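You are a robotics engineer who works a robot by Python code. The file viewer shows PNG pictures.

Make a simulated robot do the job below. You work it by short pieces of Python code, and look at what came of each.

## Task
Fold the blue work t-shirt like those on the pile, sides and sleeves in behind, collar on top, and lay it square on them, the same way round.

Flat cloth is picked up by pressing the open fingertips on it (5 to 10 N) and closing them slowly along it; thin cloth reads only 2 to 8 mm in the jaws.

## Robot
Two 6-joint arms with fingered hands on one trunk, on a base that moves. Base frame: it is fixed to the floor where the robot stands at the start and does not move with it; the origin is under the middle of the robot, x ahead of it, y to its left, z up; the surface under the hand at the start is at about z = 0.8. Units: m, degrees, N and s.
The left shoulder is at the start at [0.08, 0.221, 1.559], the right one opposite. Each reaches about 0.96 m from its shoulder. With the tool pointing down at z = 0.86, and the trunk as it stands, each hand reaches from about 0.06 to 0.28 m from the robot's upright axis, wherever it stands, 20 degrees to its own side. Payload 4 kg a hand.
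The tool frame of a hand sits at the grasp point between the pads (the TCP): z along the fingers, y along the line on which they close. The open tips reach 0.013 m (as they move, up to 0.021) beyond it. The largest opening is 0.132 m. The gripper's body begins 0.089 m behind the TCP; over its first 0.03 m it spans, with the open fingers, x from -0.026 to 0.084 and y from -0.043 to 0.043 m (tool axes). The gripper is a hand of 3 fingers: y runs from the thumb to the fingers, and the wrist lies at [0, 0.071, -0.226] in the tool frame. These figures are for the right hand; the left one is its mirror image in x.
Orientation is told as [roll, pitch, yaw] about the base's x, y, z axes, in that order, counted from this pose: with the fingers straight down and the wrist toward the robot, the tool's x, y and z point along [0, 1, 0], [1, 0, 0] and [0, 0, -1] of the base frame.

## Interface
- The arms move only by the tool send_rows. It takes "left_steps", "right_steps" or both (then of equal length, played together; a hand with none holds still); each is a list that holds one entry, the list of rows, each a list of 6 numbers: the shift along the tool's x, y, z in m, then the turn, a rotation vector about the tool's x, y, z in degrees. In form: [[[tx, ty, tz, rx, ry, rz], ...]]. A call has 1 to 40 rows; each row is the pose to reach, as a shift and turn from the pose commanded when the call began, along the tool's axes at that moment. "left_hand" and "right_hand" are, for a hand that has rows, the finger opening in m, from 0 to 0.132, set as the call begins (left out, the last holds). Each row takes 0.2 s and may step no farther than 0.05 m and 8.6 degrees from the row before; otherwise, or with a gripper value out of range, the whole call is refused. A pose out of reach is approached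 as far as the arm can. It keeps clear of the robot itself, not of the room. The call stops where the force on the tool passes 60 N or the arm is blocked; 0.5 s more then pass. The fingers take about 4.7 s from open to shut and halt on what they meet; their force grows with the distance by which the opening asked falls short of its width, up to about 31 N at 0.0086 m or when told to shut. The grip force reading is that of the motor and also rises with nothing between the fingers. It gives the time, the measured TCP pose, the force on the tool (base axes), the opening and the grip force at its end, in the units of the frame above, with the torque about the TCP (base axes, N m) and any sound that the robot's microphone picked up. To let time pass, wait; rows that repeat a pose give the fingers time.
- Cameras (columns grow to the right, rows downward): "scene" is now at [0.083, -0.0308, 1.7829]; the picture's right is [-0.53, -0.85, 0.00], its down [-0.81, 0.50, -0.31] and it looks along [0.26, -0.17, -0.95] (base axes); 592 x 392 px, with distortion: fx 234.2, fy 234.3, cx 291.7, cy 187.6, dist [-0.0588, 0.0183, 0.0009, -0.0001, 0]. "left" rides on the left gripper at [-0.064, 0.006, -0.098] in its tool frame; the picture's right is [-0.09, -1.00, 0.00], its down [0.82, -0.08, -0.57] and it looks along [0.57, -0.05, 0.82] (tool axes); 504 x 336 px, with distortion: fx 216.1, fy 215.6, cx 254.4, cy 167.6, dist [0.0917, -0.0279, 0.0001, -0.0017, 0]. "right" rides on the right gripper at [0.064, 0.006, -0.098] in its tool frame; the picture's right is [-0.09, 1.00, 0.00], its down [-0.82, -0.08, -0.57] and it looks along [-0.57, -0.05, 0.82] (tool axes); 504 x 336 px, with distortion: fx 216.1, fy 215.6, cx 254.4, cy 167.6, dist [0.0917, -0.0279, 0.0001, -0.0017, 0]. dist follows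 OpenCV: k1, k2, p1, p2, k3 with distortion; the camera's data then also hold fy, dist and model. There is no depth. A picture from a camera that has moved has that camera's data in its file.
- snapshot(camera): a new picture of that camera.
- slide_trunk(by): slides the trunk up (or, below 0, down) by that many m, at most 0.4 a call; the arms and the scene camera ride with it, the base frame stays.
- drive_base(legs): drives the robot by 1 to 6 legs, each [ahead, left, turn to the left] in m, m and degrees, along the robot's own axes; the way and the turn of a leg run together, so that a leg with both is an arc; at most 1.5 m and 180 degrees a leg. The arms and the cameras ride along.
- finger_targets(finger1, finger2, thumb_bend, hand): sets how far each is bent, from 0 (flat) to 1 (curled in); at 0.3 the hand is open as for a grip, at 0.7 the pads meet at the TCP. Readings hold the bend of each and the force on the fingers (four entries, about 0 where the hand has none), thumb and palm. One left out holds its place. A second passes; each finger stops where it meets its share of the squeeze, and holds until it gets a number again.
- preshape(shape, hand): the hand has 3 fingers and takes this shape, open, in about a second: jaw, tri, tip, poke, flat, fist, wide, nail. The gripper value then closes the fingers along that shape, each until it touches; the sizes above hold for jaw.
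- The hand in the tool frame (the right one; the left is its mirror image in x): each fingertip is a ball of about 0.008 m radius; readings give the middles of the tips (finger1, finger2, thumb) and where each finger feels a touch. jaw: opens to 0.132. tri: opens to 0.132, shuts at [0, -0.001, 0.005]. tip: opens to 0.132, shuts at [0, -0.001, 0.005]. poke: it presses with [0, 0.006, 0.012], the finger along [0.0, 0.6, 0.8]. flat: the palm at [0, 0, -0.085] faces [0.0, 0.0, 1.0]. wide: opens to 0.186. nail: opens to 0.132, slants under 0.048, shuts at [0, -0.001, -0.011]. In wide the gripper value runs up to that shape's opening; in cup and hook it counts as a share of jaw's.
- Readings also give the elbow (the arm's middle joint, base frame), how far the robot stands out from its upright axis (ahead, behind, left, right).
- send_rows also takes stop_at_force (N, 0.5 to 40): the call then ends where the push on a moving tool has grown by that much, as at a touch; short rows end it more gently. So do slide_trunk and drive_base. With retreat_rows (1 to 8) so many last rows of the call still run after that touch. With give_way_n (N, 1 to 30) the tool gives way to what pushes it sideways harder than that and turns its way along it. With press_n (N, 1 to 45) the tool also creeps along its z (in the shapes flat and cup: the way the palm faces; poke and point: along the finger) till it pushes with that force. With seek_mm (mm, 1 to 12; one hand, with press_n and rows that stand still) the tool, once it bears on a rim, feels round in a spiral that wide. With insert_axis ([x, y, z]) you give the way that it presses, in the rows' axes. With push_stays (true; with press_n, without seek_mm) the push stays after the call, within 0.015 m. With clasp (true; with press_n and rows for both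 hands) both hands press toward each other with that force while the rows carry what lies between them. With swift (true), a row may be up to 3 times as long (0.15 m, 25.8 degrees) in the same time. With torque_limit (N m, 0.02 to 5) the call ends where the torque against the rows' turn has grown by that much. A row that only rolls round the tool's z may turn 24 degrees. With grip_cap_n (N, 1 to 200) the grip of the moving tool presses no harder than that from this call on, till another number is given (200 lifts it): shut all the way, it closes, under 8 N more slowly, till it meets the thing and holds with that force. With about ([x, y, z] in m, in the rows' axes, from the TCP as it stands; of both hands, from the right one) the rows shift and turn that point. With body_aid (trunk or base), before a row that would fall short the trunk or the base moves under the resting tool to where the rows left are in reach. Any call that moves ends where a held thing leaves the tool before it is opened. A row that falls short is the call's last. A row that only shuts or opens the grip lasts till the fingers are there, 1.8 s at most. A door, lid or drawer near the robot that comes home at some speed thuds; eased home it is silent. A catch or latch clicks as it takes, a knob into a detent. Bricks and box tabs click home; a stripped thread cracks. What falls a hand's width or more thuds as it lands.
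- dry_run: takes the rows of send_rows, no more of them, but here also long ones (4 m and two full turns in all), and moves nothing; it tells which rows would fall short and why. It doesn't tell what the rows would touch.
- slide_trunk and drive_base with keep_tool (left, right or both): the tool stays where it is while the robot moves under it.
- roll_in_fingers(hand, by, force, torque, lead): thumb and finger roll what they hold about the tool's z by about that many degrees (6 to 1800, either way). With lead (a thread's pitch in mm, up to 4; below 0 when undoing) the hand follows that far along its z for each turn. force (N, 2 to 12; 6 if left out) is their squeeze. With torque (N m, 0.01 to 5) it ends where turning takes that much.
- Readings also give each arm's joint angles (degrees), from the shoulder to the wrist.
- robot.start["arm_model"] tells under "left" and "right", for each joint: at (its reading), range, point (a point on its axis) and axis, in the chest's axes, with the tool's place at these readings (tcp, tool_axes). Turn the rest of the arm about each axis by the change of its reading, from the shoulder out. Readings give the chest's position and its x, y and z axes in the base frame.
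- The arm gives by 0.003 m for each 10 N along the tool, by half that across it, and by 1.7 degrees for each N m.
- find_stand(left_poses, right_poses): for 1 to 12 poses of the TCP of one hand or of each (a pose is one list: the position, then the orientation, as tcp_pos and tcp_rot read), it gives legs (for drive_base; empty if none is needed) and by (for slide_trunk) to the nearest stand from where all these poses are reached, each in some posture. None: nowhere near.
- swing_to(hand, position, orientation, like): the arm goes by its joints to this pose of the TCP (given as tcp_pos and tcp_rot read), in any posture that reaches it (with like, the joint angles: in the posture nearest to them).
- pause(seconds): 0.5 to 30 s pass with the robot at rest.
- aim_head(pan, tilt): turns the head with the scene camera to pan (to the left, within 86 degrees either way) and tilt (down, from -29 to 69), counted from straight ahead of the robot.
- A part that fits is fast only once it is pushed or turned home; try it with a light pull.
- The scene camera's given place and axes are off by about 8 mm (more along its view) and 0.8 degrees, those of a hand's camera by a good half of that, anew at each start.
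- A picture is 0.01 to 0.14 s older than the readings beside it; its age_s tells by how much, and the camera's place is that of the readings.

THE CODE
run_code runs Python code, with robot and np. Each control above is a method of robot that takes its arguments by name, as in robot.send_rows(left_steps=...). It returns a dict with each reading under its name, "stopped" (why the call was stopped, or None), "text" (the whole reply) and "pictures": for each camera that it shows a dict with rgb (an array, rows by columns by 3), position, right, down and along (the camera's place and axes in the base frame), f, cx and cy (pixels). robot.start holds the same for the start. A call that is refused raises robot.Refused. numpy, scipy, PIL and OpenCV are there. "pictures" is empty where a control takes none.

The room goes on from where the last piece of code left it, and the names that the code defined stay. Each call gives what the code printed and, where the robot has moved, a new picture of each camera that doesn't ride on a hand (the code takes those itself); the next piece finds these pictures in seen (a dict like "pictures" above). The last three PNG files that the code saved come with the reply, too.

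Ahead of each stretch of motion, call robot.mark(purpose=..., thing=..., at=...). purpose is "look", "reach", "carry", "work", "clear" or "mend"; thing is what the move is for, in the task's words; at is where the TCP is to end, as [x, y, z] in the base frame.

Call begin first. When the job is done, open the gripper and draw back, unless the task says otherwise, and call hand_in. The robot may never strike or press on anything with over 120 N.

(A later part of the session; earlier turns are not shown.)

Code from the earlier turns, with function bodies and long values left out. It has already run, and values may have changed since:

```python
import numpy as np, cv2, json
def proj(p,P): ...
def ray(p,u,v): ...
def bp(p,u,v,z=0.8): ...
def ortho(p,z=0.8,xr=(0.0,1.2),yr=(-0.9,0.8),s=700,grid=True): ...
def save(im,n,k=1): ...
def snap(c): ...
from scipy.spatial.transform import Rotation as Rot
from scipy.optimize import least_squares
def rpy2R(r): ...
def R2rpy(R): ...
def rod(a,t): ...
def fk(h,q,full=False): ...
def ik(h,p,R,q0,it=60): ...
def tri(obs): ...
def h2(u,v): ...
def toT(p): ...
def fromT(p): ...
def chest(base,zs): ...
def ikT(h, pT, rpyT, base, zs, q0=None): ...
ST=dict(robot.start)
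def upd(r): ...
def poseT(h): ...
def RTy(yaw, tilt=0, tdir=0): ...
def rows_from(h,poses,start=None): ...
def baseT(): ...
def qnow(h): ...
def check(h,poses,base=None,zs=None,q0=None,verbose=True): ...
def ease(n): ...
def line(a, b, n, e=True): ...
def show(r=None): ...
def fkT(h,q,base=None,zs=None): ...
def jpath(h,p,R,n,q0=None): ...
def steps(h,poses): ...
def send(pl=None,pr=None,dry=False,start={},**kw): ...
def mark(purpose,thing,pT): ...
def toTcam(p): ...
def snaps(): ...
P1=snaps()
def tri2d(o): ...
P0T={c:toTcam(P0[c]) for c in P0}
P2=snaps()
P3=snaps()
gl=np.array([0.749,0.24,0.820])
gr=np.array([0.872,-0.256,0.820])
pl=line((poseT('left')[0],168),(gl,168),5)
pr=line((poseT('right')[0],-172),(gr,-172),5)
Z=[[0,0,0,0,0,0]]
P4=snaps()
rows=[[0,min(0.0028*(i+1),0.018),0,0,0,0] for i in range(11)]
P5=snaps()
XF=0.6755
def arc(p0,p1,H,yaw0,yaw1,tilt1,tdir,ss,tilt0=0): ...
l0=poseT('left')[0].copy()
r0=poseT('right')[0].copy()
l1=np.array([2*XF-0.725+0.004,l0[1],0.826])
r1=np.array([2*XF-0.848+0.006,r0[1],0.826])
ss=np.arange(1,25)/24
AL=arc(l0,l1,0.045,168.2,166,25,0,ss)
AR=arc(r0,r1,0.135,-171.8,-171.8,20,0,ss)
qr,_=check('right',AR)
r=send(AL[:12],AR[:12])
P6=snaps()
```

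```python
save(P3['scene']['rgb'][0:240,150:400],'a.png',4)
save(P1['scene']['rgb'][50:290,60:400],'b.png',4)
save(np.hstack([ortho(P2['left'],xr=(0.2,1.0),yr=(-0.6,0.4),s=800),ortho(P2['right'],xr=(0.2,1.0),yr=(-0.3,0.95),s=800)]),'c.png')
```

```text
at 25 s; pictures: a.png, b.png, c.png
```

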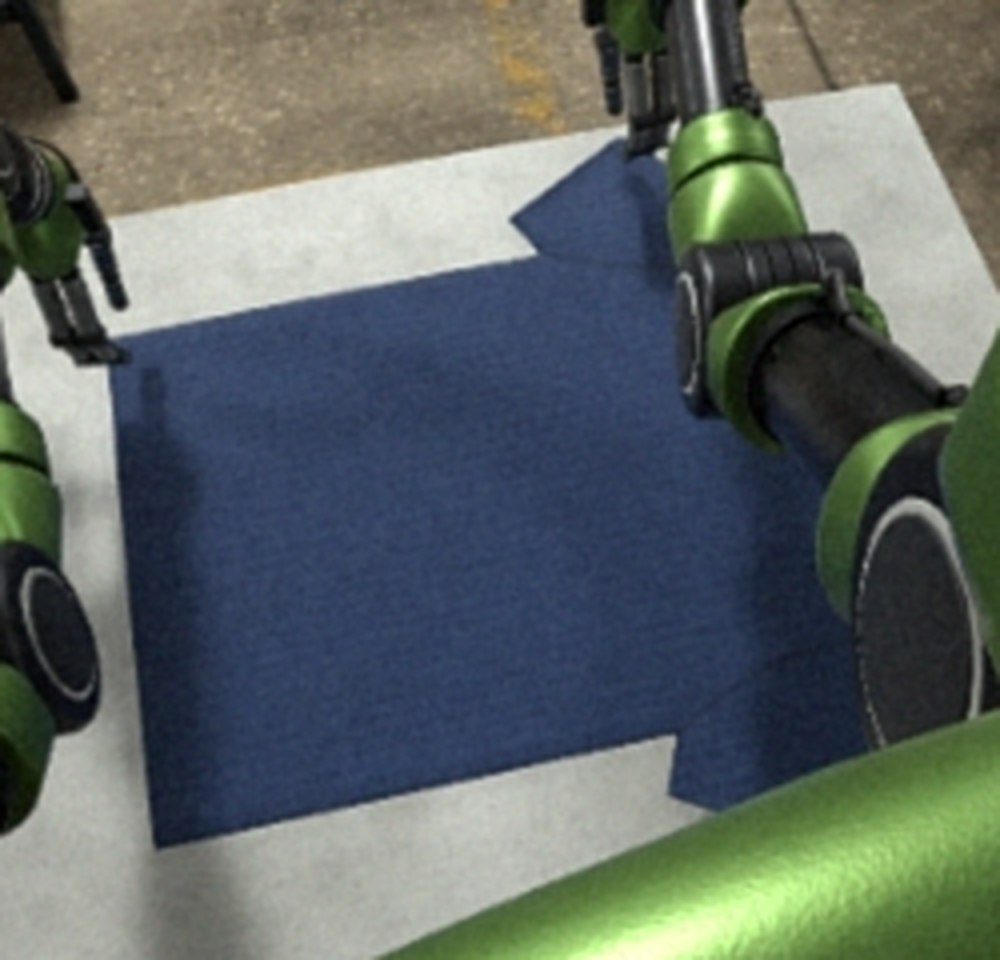

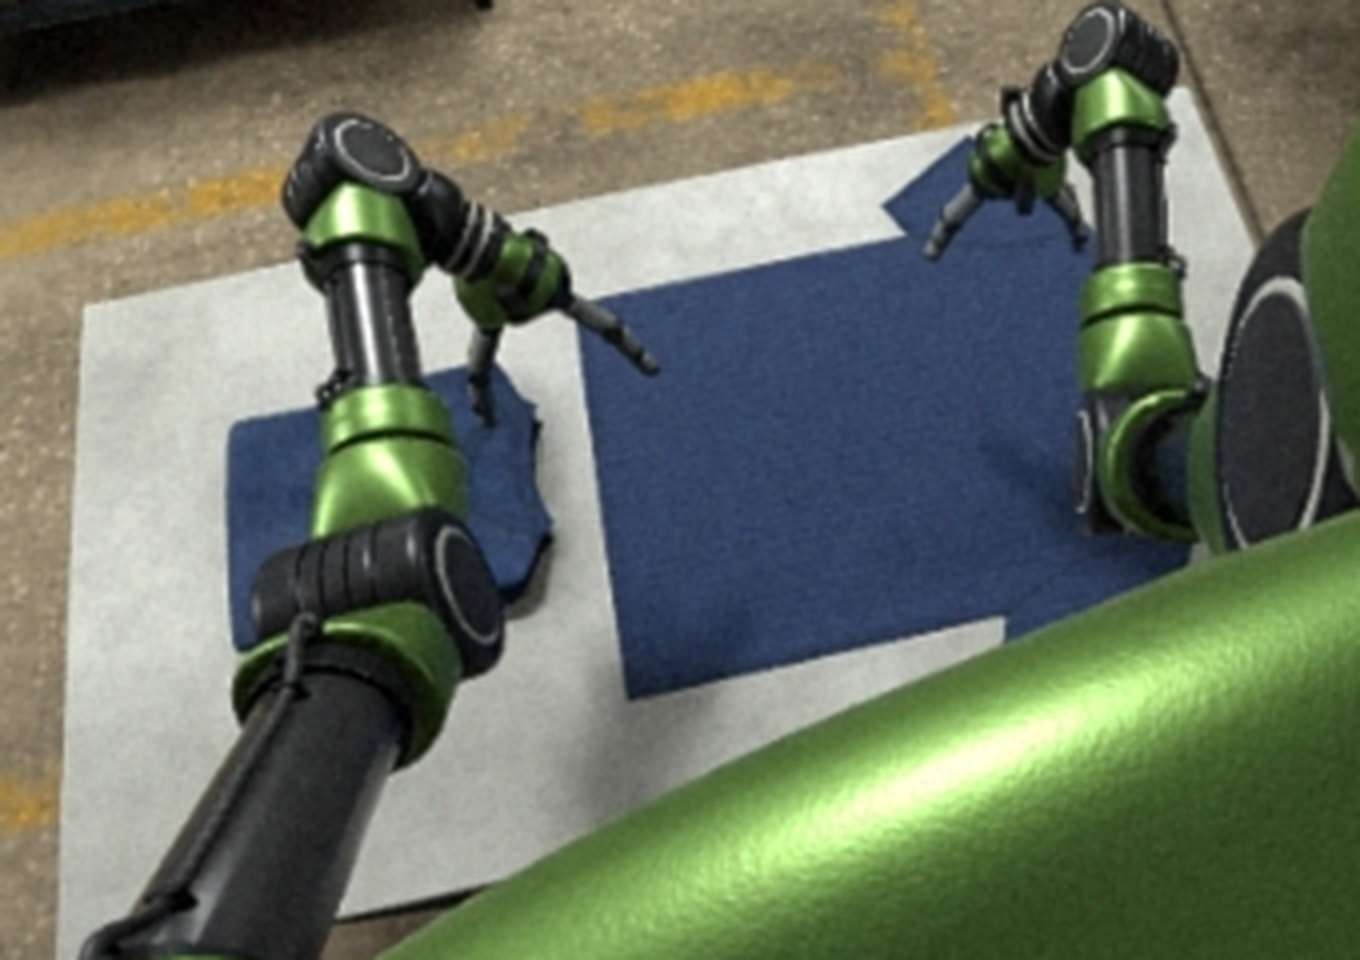

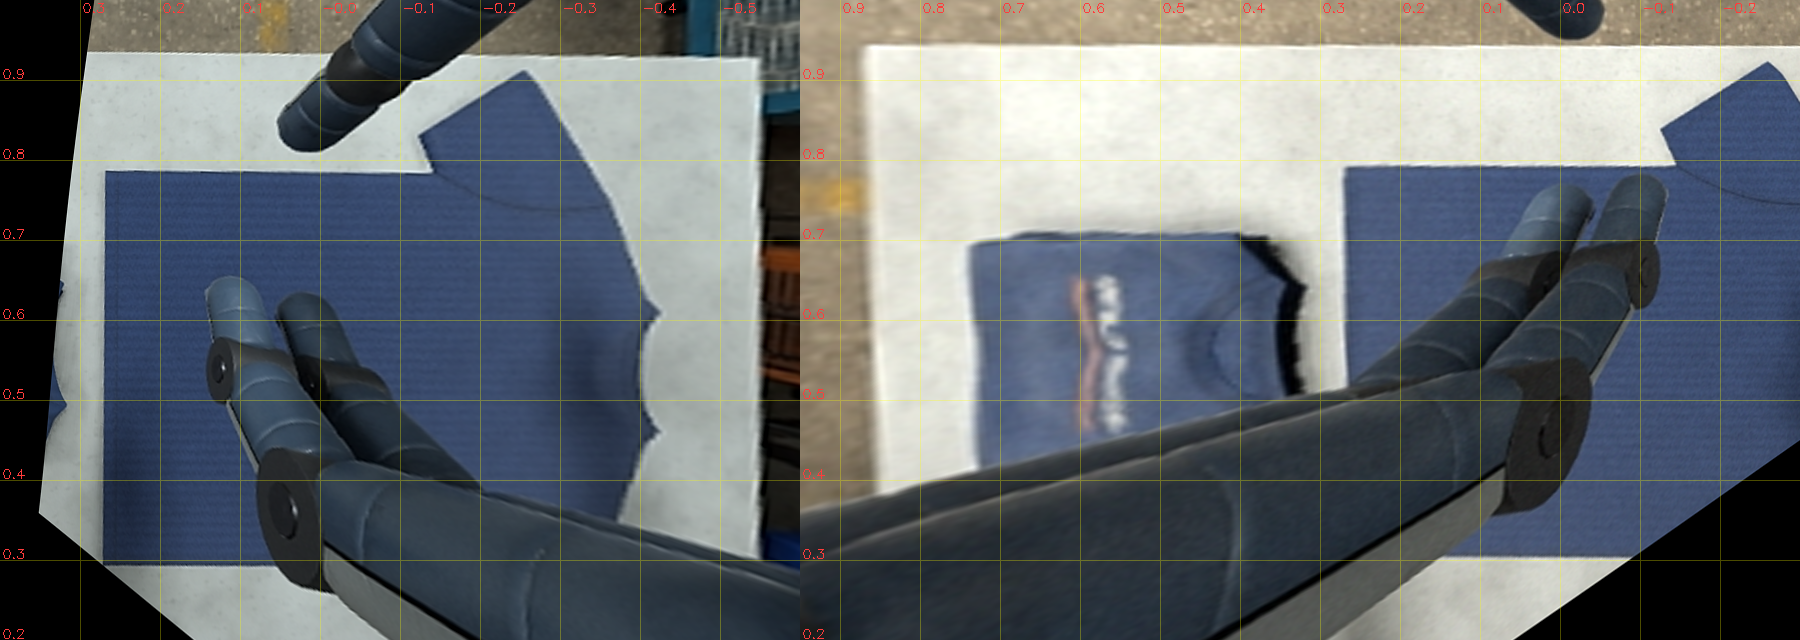

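```python
def k4(u,v,x0,y0,k=4): return ((u+.5)/k-.5+x0,(v+.5)/k-.5+y0)
hn=[0.292,0.268,0.802];hf=[0.787,0.268,0.802];apn=[0.291,-0.141,0.802];sbn=[0.24,-0.123,0.802];apf=[0.787,-0.142,0.802];sbf=[0.835,-0.124,0.802];stf=[0.918,-0.258,0.802];tfr=[0.935,-0.553,0.8];tfl=[0.938,0.868,0.8]
obs=[(P3['scene'],k4(156,848,150,0),hn),(P3['scene'],k4(675,735,150,0),apn),(P3['scene'],k4(669,793,150,0),sbn),(P3['scene'],k4(538,255,150,0),apf),(P3['scene'],k4(510,219,150,0),sbf),(P3['scene'],k4(896,84,150,0),tfr),
(P1['scene'],k4(628,699,60,50),hn),(P1['scene'],k4(1004,617,60,50),apn),(P1['scene'],k4(905,236,60,50),apf),(P1['scene'],k4(883,206,60,50),sbf),(P1['scene'],k4(1186,86,60,50),tfr),(P1['scene'],k4(85,305,60,50),tfl),(P0T['scene'],h2(604,168),stf)]
def corr(p,x):
    M=np.array([p['right'],p['down'],p['along']]).T; M2=M@Rot.from_rotvec(x[:3]).as_matrix(); q=dict(p)
    q['right'],q['down'],q['along']=M2.T; q['position']=p['position']+M@x[3:]; return q
f=lambda x: np.r_[np.concatenate([proj(corr(p,x),np.array(X))-uv for p,uv,X in obs]),x[3:]/0.02]
sol=least_squares(f,np.zeros(6)); XC=sol.x; print(np.degrees(XC[:3]),XC[3:],np.round(sol.fun,1))
def snaps():
    d={c:toTcam(snap(c)) for c in['scene','left','right']}; d['scene']=corr(d['scene'],XC); return d
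for PP in [P0T,P1,P2,P3,P4,P5,P6]: PP['scene']=corr(PP['scene'],XC)
save(ortho(P6['scene'],xr=(0.15,1.0),yr=(-0.6,0.8),s=900),'a.png')
save(ortho(P6['scene'],z=0.835,xr=(0.35,0.8),yr=(0.25,0.8),s=1500),'b.png')
```

```text
[-0.7689839   0.47237345  0.61723347] [ 0.0012302   0.00279943 -0.00155958] [-0.1 -0.1  0.2 -0.5  0.4  1.6  0.3 -0.9  0.1 -0.3 -1.2 -0.2 -0.1  0.7
  0.3 -0.  -0.1 -0.2 -0.2  0.1 -1.1  0.6  0.9 -0.9  0.5 -0.3  0.1  0.1
 -0.1]
at 25 s; pictures: a.png, b.png
```

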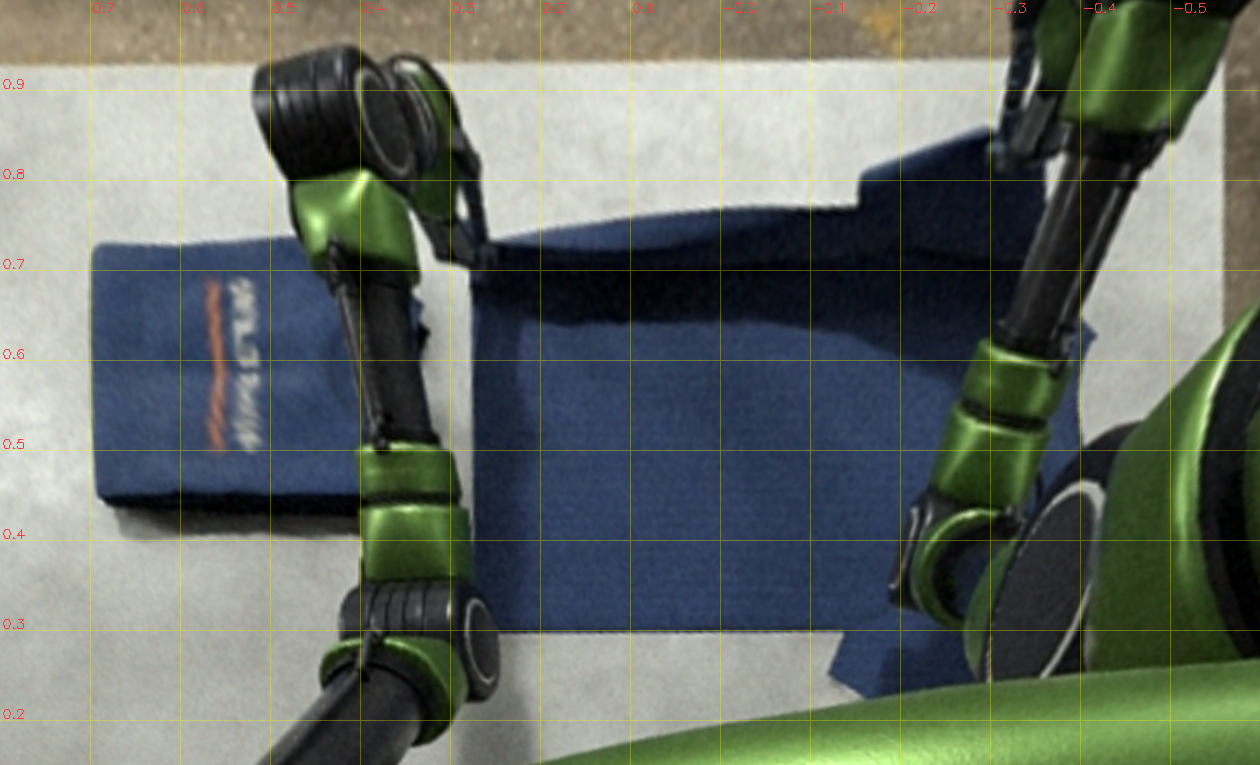

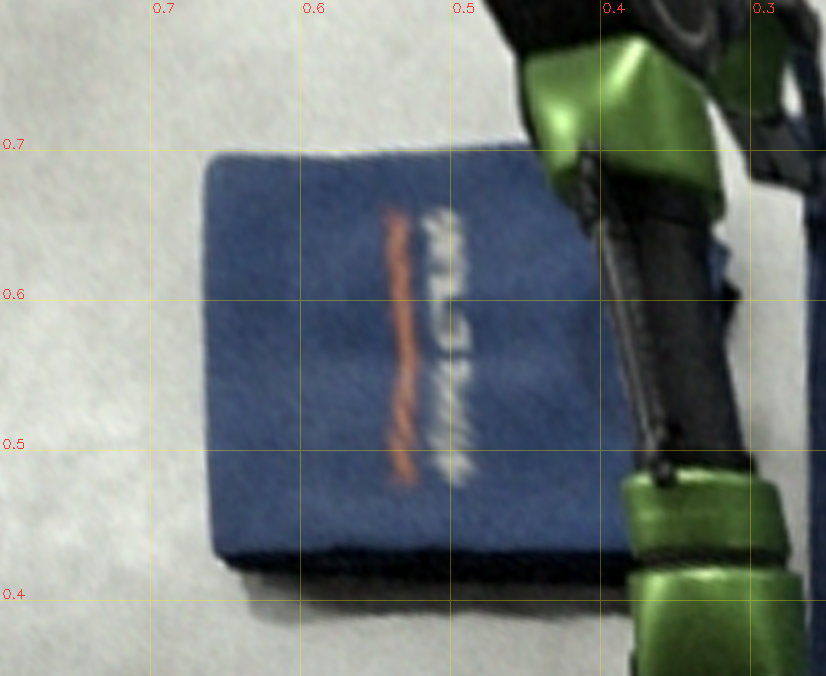

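```python
l1=np.array([0.633,l0[1],0.828]); r1=np.array([0.513,r0[1],0.828])
AL=arc(l0,l1,0.045,168.2,166,25,0,ss); AR=arc(r0,r1,0.135,-171.8,-171.8,20,0,ss)
r=send(AL[12:],AR[12:])
P7=snaps()
def views(P,xr=(0.15,1.0),yr=(-0.6,0.8),z=0.805,s=900):
    save(np.hstack([P['left']['rgb'],P['right']['rgb']]),'a.png',1.5)
    save(ortho(P['scene'],z=z,xr=xr,yr=yr,s=s),'b.png')
views(P7)
save(np.hstack([ortho(P7['left'],z=0.806,xr=(0.4,0.85),yr=(-0.3,0.35),s=1200),ortho(P7['right'],z=0.806,xr=(0.4,0.85),yr=(-0.35,0.3),s=1200)]),'c.png')
```

```text
stopped: None t 31.4
left [0.6332 0.2442 0.8284] [ -6.6  24.  164.9] F [-0.  -1.4  0.8] w 0.0 gf 30.9 ff [0.1, 0.0, 0.1, 0.0, 0.0, 0.0] q [-17.  16.  94.  15. -47. 157.]
right [ 0.5121 -0.2589  0.8281] [   3.3   19.8 -171.3] F [-0.1  1.   0.8] w 0.0 gf 31.3 ff [0.0, 0.0, 0.1, 0.0, 0.0, 0.0] q [ 41. -20. 135.  27. -61. 148.]
at 31 s; pictures: scene, a.png, b.png, c.png
```

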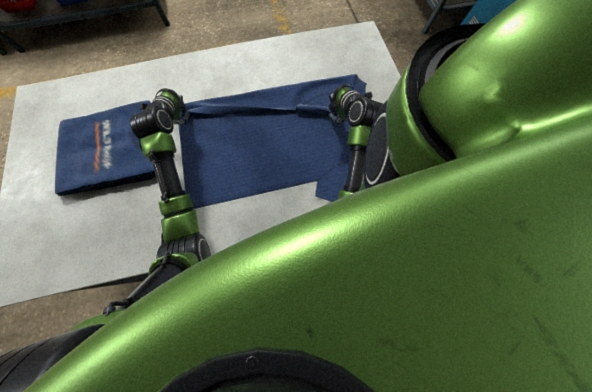

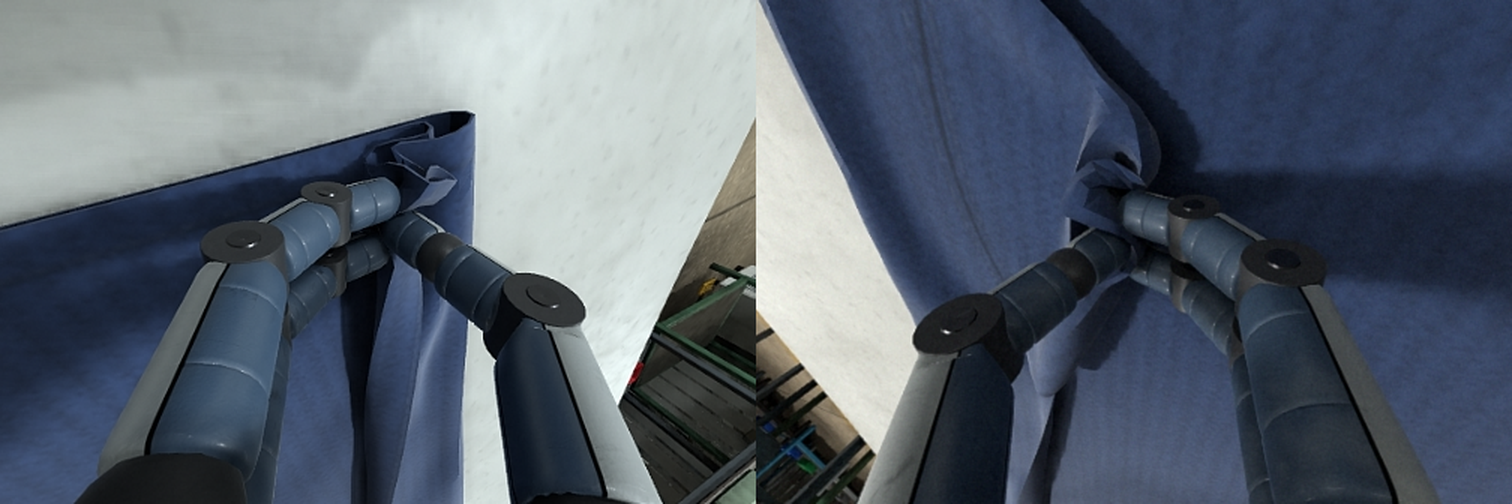

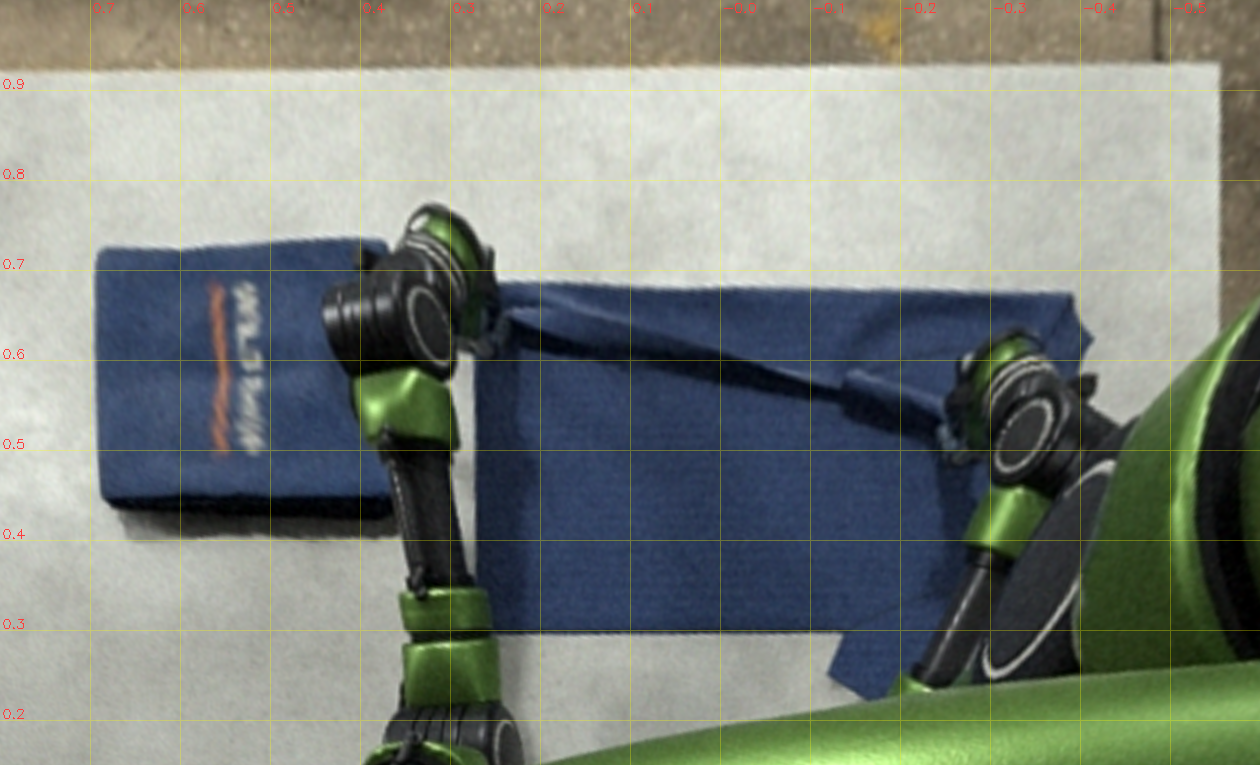

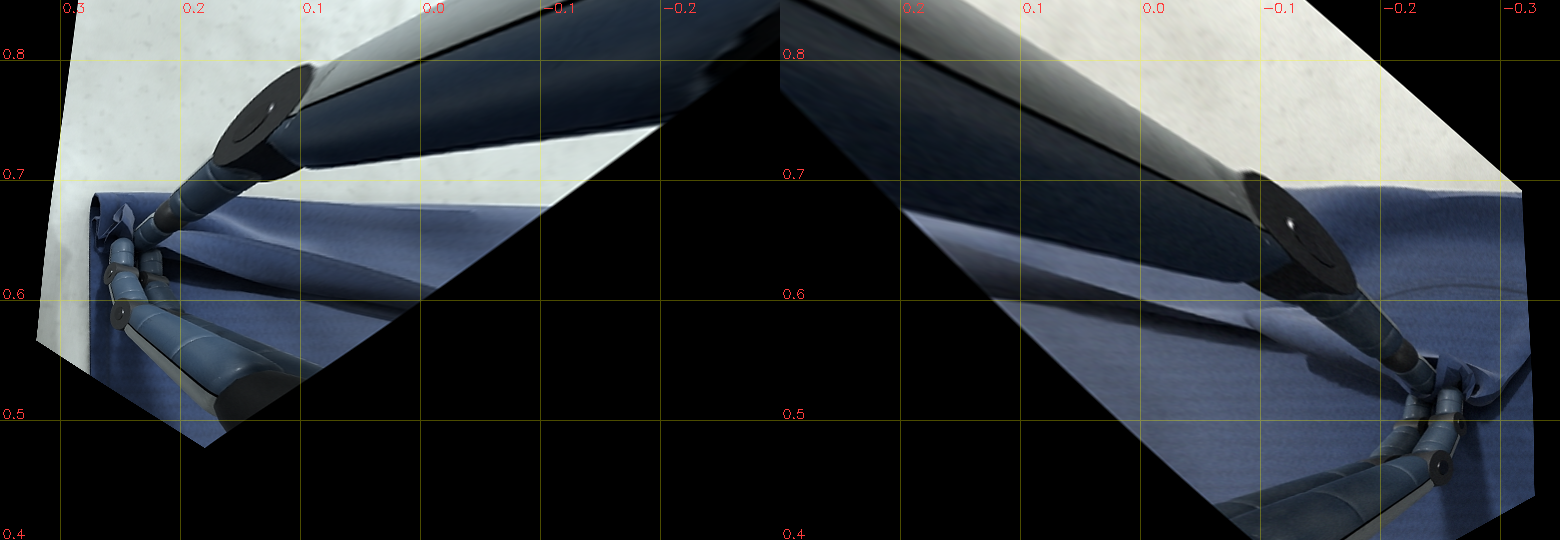

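```python
mark('clear','far side of the blue work t-shirt',[0.47,-0.259,0.83])
pl=line((poseT('left')[0],166,25,0),([0.611,0.249,0.829],166,8,0),8,e=False)
pr=line((poseT('right')[0],-171.8,20,0),([0.490,-0.262,0.829],-171.8,5,0),8,e=False)
r=send(pl,pr,left_hand=0.042,right_hand=0.042)
P8=snaps(); views(P8)
```

```text
stopped: None t 33.5
left [0.6113 0.249  0.8281] [ -2.3   8.1 165.6] F [-0.1 -0.   0. ] w 0.042 gf 0.1 ff [0.0, 0.0, 0.0, 0.0, 0.0, 0.0] q [-16.  22.  91.  12. -67. 162.]
right [ 0.4907 -0.2625  0.829 ] [   0.5    5.  -171.6] F [0.6 1.2 0. ] w 0.0429 gf 0.2 ff [0.1, 0.0, 0.1, 0.0, 0.0, 0.0] q [ 40. -12. 134.  20. -81. 155.]
at 33 s; pictures: scene, a.png, b.png
```

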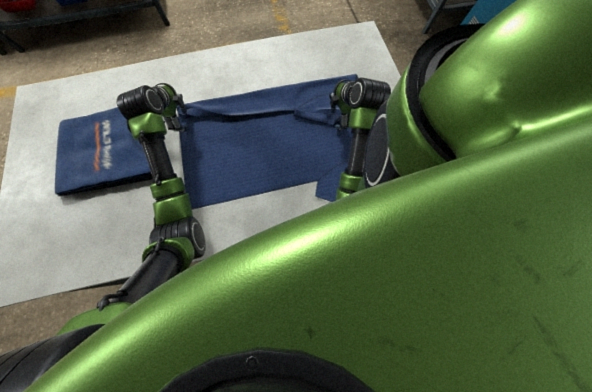

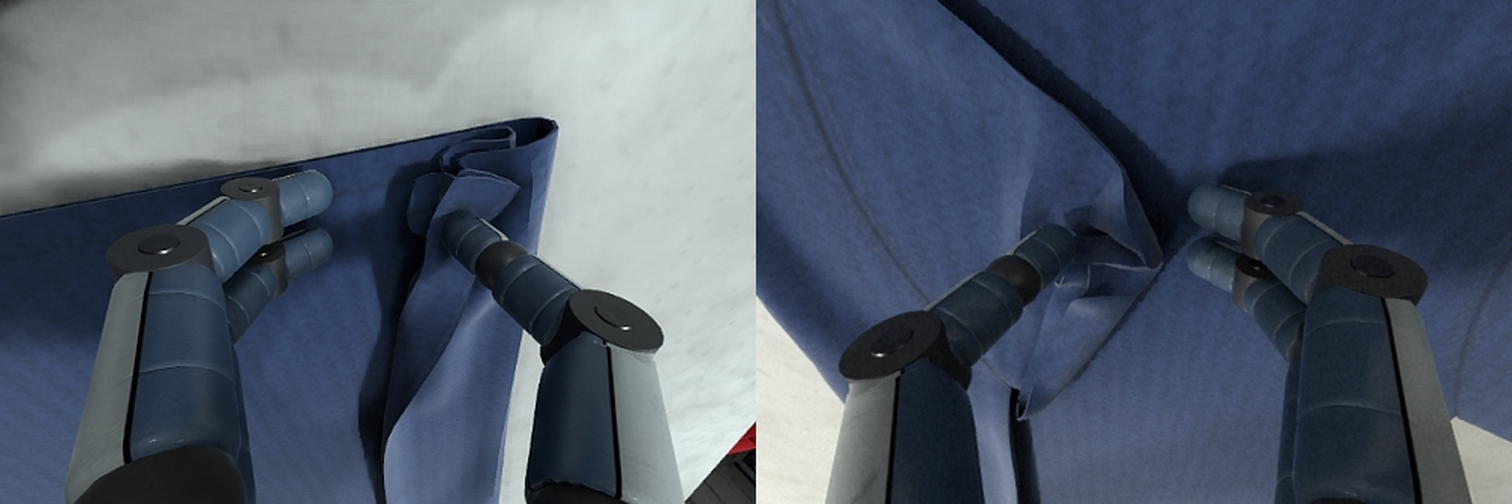

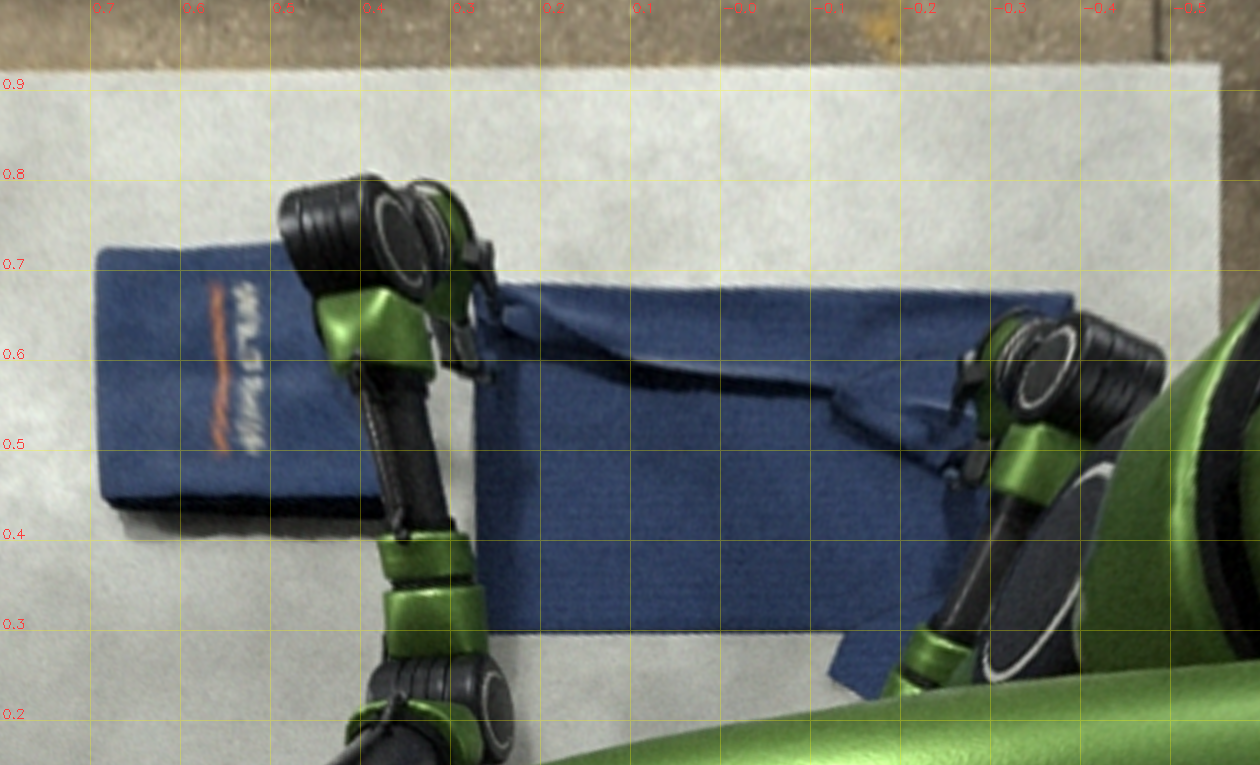

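```python
pl=line((poseT('left')[0],166,8,0),([0.535,0.252,0.826],164,0,0),8,e=False)+line(([0.535,0.252,0.826],164,0,0),([0.52,0.252,0.87],160,0,0),3,e=False)
pr=line((poseT('right')[0],-171.8,5,0),([0.425,-0.266,0.826],-171.8,0,0),8,e=False)+line(([0.425,-0.266,0.826],-171.8,0,0),([0.42,-0.266,0.87],-171.8,0,0),3,e=False)
check('left',pl);check('right',pr);send(pl,pr,dry=True)
```

```text
left maxerr 0.0001 min [-16.  17.  91.  13. -88. 160.] max [-15.  22. 107.  16. -68. 162.] end [-15.  18. 107.  16. -88. 160.] maxstep 2.8
right maxerr 0.0001 min [ 41. -19. 135.  20. -95. 152.] max [ 45. -13. 146.  21. -82. 155.] end [ 45. -16. 146.  21. -95. 155.] maxstep 3.0
every row is in reach
left fingertips at the last pose, as now bent (base frame): [[0.559, 0.091, 0.864], [0.544, 0.072, 0.866], [0.597, 0.044, 0.866]]
right fingertips at the last pose, as now bent (base frame): [[0.276, -0.398, 0.865], [0.28, -0.374, 0.865], [0.336, -0.398, 0.866]]
at 33 s; pictures: scene
```

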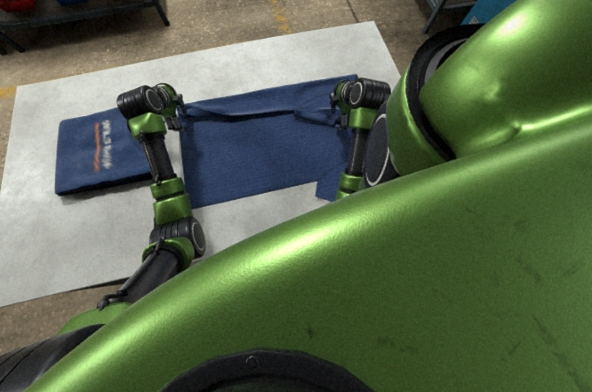

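```python
mark('work','smooth the folded far side of the blue work t-shirt',[0.42,-0.266,0.87])
r=send(pl,pr)
P9=snaps(); views(P9)
```

```text
stopped: None t 36.8
left [0.5199 0.252  0.8707] [  0.3  -0.4 160.2] F [-0.3  0.1 -0.6] w 0.042 gf 0.0 ff [0.0, 0.1, 0.0, 0.0, 0.1, 0.0] q [-14.  18. 107.  16. -89. 160.]
right [ 0.4205 -0.2658  0.8696] [ 1.000e-01 -1.000e-01 -1.716e+02] F [ 0.1  0.4 -0.3] w 0.0429 gf 0.0 ff [0.0, 0.0, 0.1, 0.0, 0.1, 0.1] q [ 45. -16. 146.  21. -95. 155.]
at 37 s; pictures: scene, a.png, b.png
```

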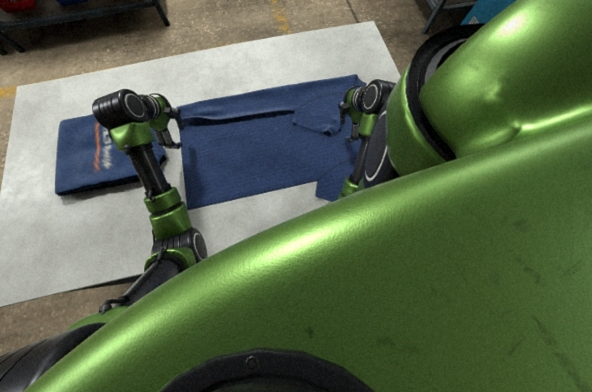

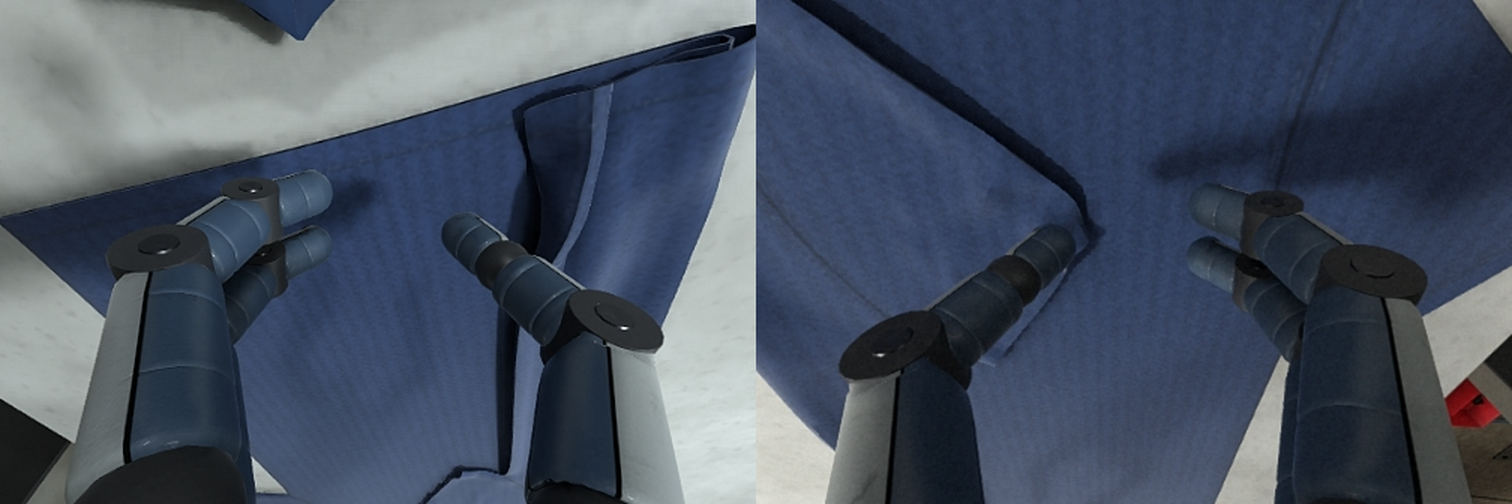

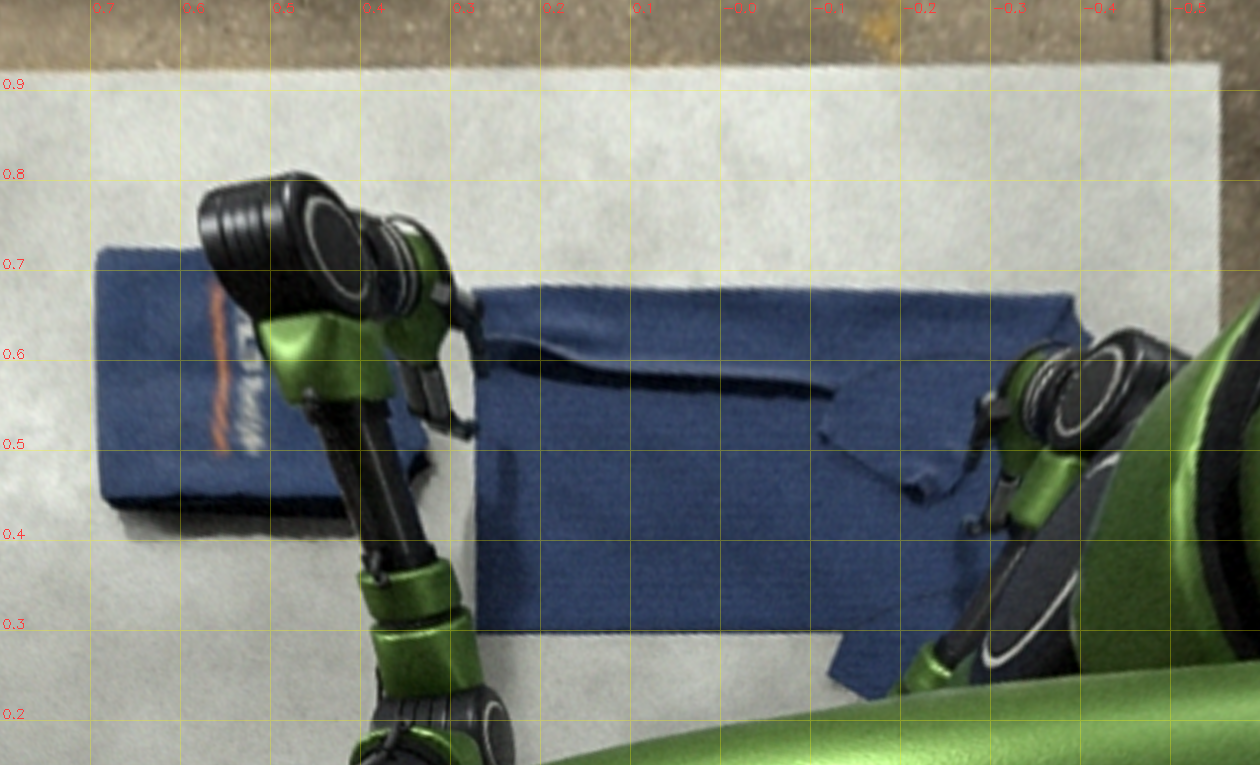

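```python
def near_paths(yl,yr,tl=-22,tr=-15):
    nl0=np.array([0.355,0.243,0.8155]); nr0=np.array([0.232,-0.25,0.8155])
    a=arc(nl0,[0.458,0.243,0.828],0.045,yl,yl,tl,0,np.arange(0,25)/24)+line(([0.458,0.243,0.828],yl,tl,0),([0.56,0.243,0.828],yl,0,0),5)
    b=arc(nr0,[0.577,-0.25,0.83],0.135,yr,yr,tr,0,np.arange(0,25)/24)+line(([0.577,-0.25,0.83],yr,tr,0),([0.665,-0.25,0.83],yr,0,0),5)
    return [(nl0-[0.018,0,0],RTy(yl))]+a,[(nr0-[0.018,0,0],RTy(yr))]+b
for base in [(-0.15,0,0),(-0.18,0,0),(-0.15,0.0,-8)]:
  for zs in [1.274,1.34]:
    a,b=near_paths(168,-168); print(base,zs)
    check('left',a,base,zs,qnow('left')); check('right',b,base,zs,qnow('right'))
```

```text
(-0.15, 0, 0) 1.274
left maxerr 0.0002 min [  4.  -2.  78.   9. -99. 164.] max [  6.  31. 122.  12. -71. 168.] end [  4.  31.  78.  11. -71. 164.] maxstep 6.0
right maxerr 0.0000 min [   4.  -21.   37.    9. -111.  159.] max [ 11.  54. 141.  15. -53. 170.] end [  4.  54.  37.  13. -53. 160.] maxstep 5.7
(-0.15, 0, 0) 1.34
left maxerr 0.0002 min [  4.  -5.  70.   9. -89. 162.] max [  6.  30. 114.  12. -61. 167.] end [  4.  30.  70.  12. -61. 162.] maxstep 6.1
right maxerr 0.0062 min [   4.  -24.    5.   10. -100.  152.] max [ 11.  64. 133.  19. -32. 168.] end [  4.  64.   5.  19. -32. 152.] maxstep 15.1
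(-0.18, 0, 0) 1.274
left maxerr 0.0002 min [  4.   3.  69.   9. -96. 164.] max [  6.  36. 117.  11. -67. 168.] end [  4.  36.  69.  11. -67. 164.] maxstep 6.1
right maxerr 0.0135 min [   4.  -16.   17.   10. -109.  159.] max [ 10.  64. 136.  14. -46. 169.] end [  4.  62.  22.  13. -46. 159.] maxstep 11.8
(-0.18, 0, 0) 1.34
left maxerr 0.0002 min [  4.  -1.  60.   9. -87. 161.] max [  6.  35. 109.  12. -57. 166.] end [  4.  35.  60.  12. -57. 161.] maxstep 6.1
right maxerr 0.0376 min [  4. -19.   7.  10. -98. 155.] max [ 10.  64. 129.  16. -33. 168.] end [  4.  64.   7.  16. -33. 155.] maxstep 18.9
(-0.15, 0.0, -8) 1.274
left maxerr 0.0002 min [  13.   -6.   85.    9. -101.  162.] max [ 17.  27. 127.  14. -74. 167.] end [ 13.  27.  85.  11. -74. 163.] maxstep 6.0
right maxerr 0.0146 min [  -5.  -16.    3.    9. -108.  156.] max [ -0.  71. 136.  15. -36. 170.] end [ -5.  71.   3.  15. -36. 156.] maxstep 15.8
(-0.15, 0.0, -8) 1.34
left maxerr 0.0002 min [ 13.  -9.  78.   9. -91. 159.] max [ 17.  25. 118.  14. -64. 165.] end [ 13.  25.  78.  12. -64. 161.] maxstep 6.0
right maxerr 0.0387 min [ -5. -19.   6.   9. -98. 156.] max [ -0.  65. 129.  15. -33. 168.] end [ -5.  64.   8.  15. -33. 156.] maxstep 18.9
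at 37 s; pictures: none, as the robot has not moved
```

```python
mark('reach','near hem corner and near sleeve of the blue work t-shirt',[0.214,-0.25,0.815])
r=robot.drive_base(legs=[[-0.150,0.024,-19.7]]); show(r); print(baseT())
yl=R2rpy(poseT('left')[1])[2]; yr=R2rpy(poseT('right')[1])[2]-360
pl=line((poseT('left')[0],yl),([0.337,0.243,0.855],168),9); pr=line((poseT('right')[0],yr),([0.214,-0.25,0.855],-168),9)
check('left',pl);check('right',pr)
r=send(pl,pr)
P10=snaps(); views(P10,xr=(0.05,0.9))
save(np.hstack([ortho(P10['left'],z=0.802,xr=(0.2,0.48),yr=(0.05,0.35),s=2000),ortho(P10['right'],z=0.802,xr=(0.1,0.38),yr=(-0.35,-0.05),s=2000)]),'c.png')
```

```text
stopped: None t 38.7
left [0.4209 0.0611 0.8718] [  0.3   0.  140.6] F [ 0.3  0.5 -0.6] w 0.042 gf 0.0 ff [0.2, 0.1, 0.0, 0.1, 0.0, 0.0] q [-14.  18. 108.  16. -88. 160.]
right [ 0.1532 -0.3937  0.8699] [1.000e-01 0.000e+00 1.688e+02] F [ 0.5  0.4 -0.1] w 0.0429 gf 0.0 ff [0.0, 0.1, 0.0, 0.0, 0.0, 0.0] q [ 45. -16. 146.  21. -95. 155.]
(np.float64(-0.1519527897655868), np.float64(-0.00283719623138532), 0.10000000000000142)
left maxerr 0.0000 min [-13.   2. 109.  12. -90. 160.] max [  7.  17. 126.  15. -89. 165.] end [  7.   2. 126.  12. -89. 165.] maxstep 3.0
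right maxerr 0.0000 min [ 11. -19. 144.  14. -95. 155.] max [ 43. -16. 147.  21. -89. 162.] end [ 11. -17. 144.  14. -89. 162.] maxstep 4.9
stopped: None t 41.2
left [0.3375 0.2434 0.8543] [1.00e-01 2.00e-01 1.68e+02] F [-0.5 -0.1 -0.3] w 0.042 gf 0.1 ff [0.0, 0.0, 0.0, 0.0, 0.1, 0.0] q [  7.   2. 126.  12. -89. 165.]
right [ 0.2143 -0.2496  0.8553] [ 1.000e-01 -1.000e-01 -1.678e+02] F [ 0.5 -0.1 -0.2] w 0.0429 gf 0.1 ff [0.1, 0.1, 0.0, 0.1, 0.0, 0.0] q [ 11. -17. 144.  14. -90. 162.]
at 41 s; pictures: scene, a.png, b.png, c.png
```

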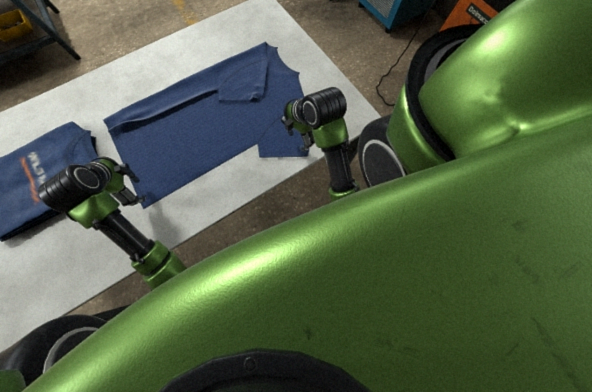

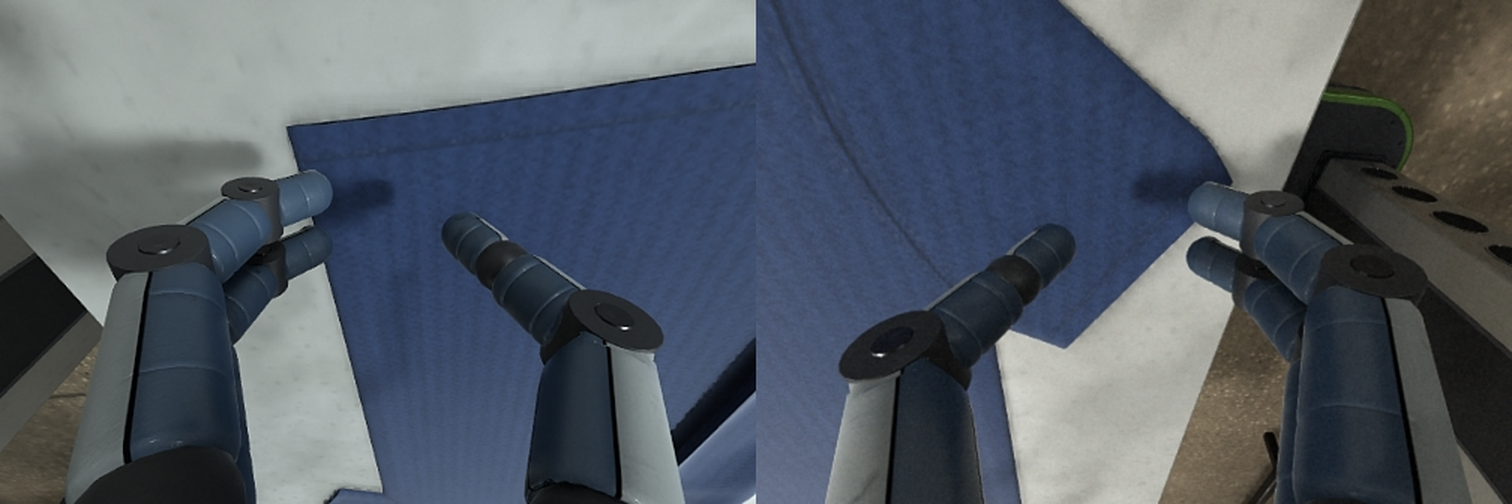

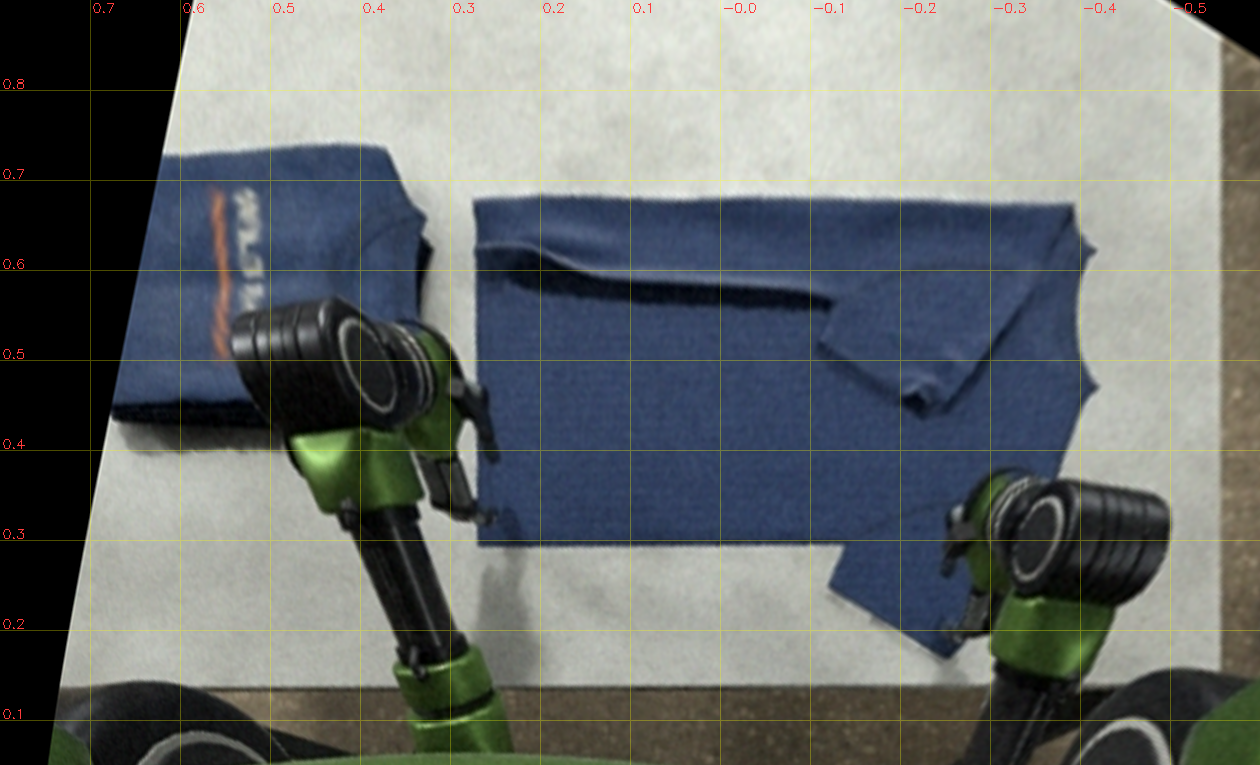

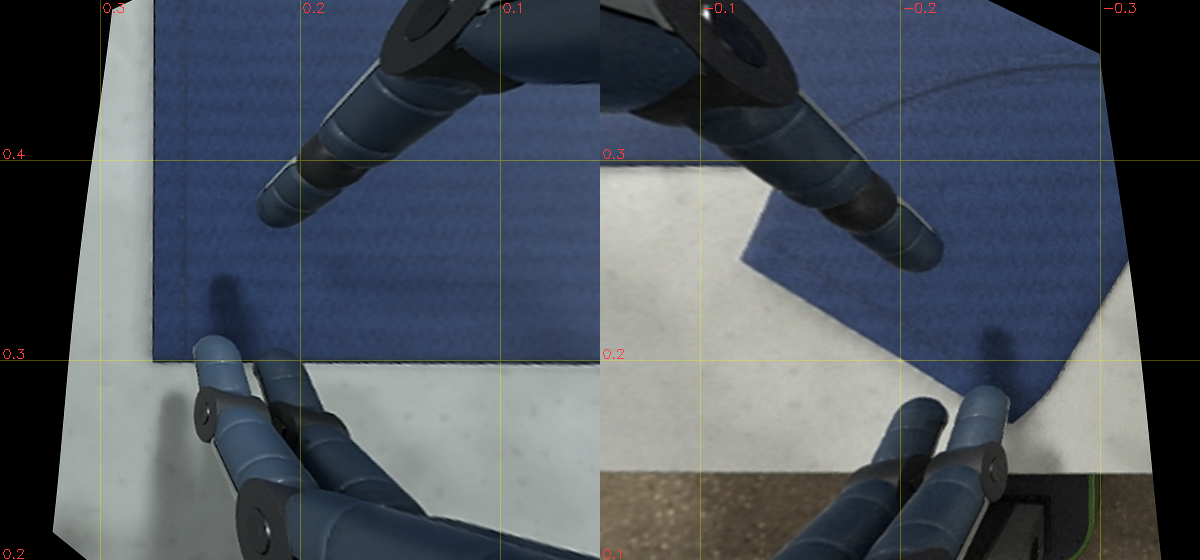

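```python
gl=np.array([0.339,0.243,0.818]); gr=np.array([0.218,-0.247,0.818])
pl=line((poseT('left')[0],168),(gl,168),5); pr=line((poseT('right')[0],-168),(gr,-168),5)
r=send(pl,pr)
r=robot.send_rows(left_steps=[Z*4],right_steps=[Z*4],press_n=7); show(r)
mark('work','pinch near side and sleeve of the blue work t-shirt',[0.24,-0.242,0.815])
rows=[[0,-min(0.0031*(i+1),0.023),0,0,0,0] for i in range(11)]
r=robot.send_rows(left_steps=[rows],right_steps=[rows],left_hand=0,right_hand=0,press_n=7); show(r)
print(ST['left_fingertips'],ST['right_fingertips'])
P11=snaps(); views(P11,xr=(0.05,0.9))
```

```text
stopped: None t 42.8
left [0.3387 0.2436 0.8186] [  0.   -0.4 168. ] F [-0.1 -0.  -0.3] w 0.042 gf 0.1 ff [0.0, 0.1, 0.1, 0.1, 0.1, 0.0] q [  6.  -1. 122.  12. -84. 164.]
right [ 0.2185 -0.2468  0.8173] [  -0.3    0.2 -168.3] F [0.4 0.4 0.7] w 0.0429 gf 0.0 ff [0.0, 0.1, 0.0, 0.1, 0.1, 0.0] q [ 10. -20. 139.  14. -82. 161.]
stopped: None t 44.2
left [0.3387 0.2435 0.8157] [-1.00e-01 -2.00e-01  1.68e+02] F [ 0.1 -0.5  6.3] w 0.0425 gf 0.1 ff [0.0, 0.0, 0.0, 0.0, 0.1, 0.0] q [  6.  -1. 122.  12. -83. 164.]
right [ 0.2183 -0.247   0.8158] [-3.000e-01  1.000e-01 -1.684e+02] F [-0.2  0.9  7.7] w 0.0416 gf 0.1 ff [0.1, 0.0, 0.0, 0.0, 0.0, 0.0] q [ 10. -20. 139.  14. -81. 161.]
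stopped: None t 47.1
left [0.3615 0.2387 0.8154] [-1.00e-01 -2.00e-01  1.68e+02] F [-0.   0.4  4.1] w 0.0 gf 31.0 ff [0.0, 0.1, 0.0, 0.0, 0.0, 0.0] q [  5.   2. 118.  11. -82. 165.]
right [ 0.2409 -0.2422  0.8156] [  -0.3    0.3 -168.3] F [-0.5  0.4  4. ] w 0.0 gf 31.1 ff [0.1, 0.1, 0.0, 0.0, 0.0, 0.1] q [  8. -16. 136.  13. -82. 163.]
[[-0.0118, 0.0069, 0.0049], [0.0122, 0.0058, 0.005], [-0.0001, -0.0072, 0.003]] [[0.0121, 0.0069, 0.0044], [-0.012, 0.0072, 0.0045], [0.0003, -0.0047, 0.0033]]
at 47 s; pictures: scene, a.png, b.png
```

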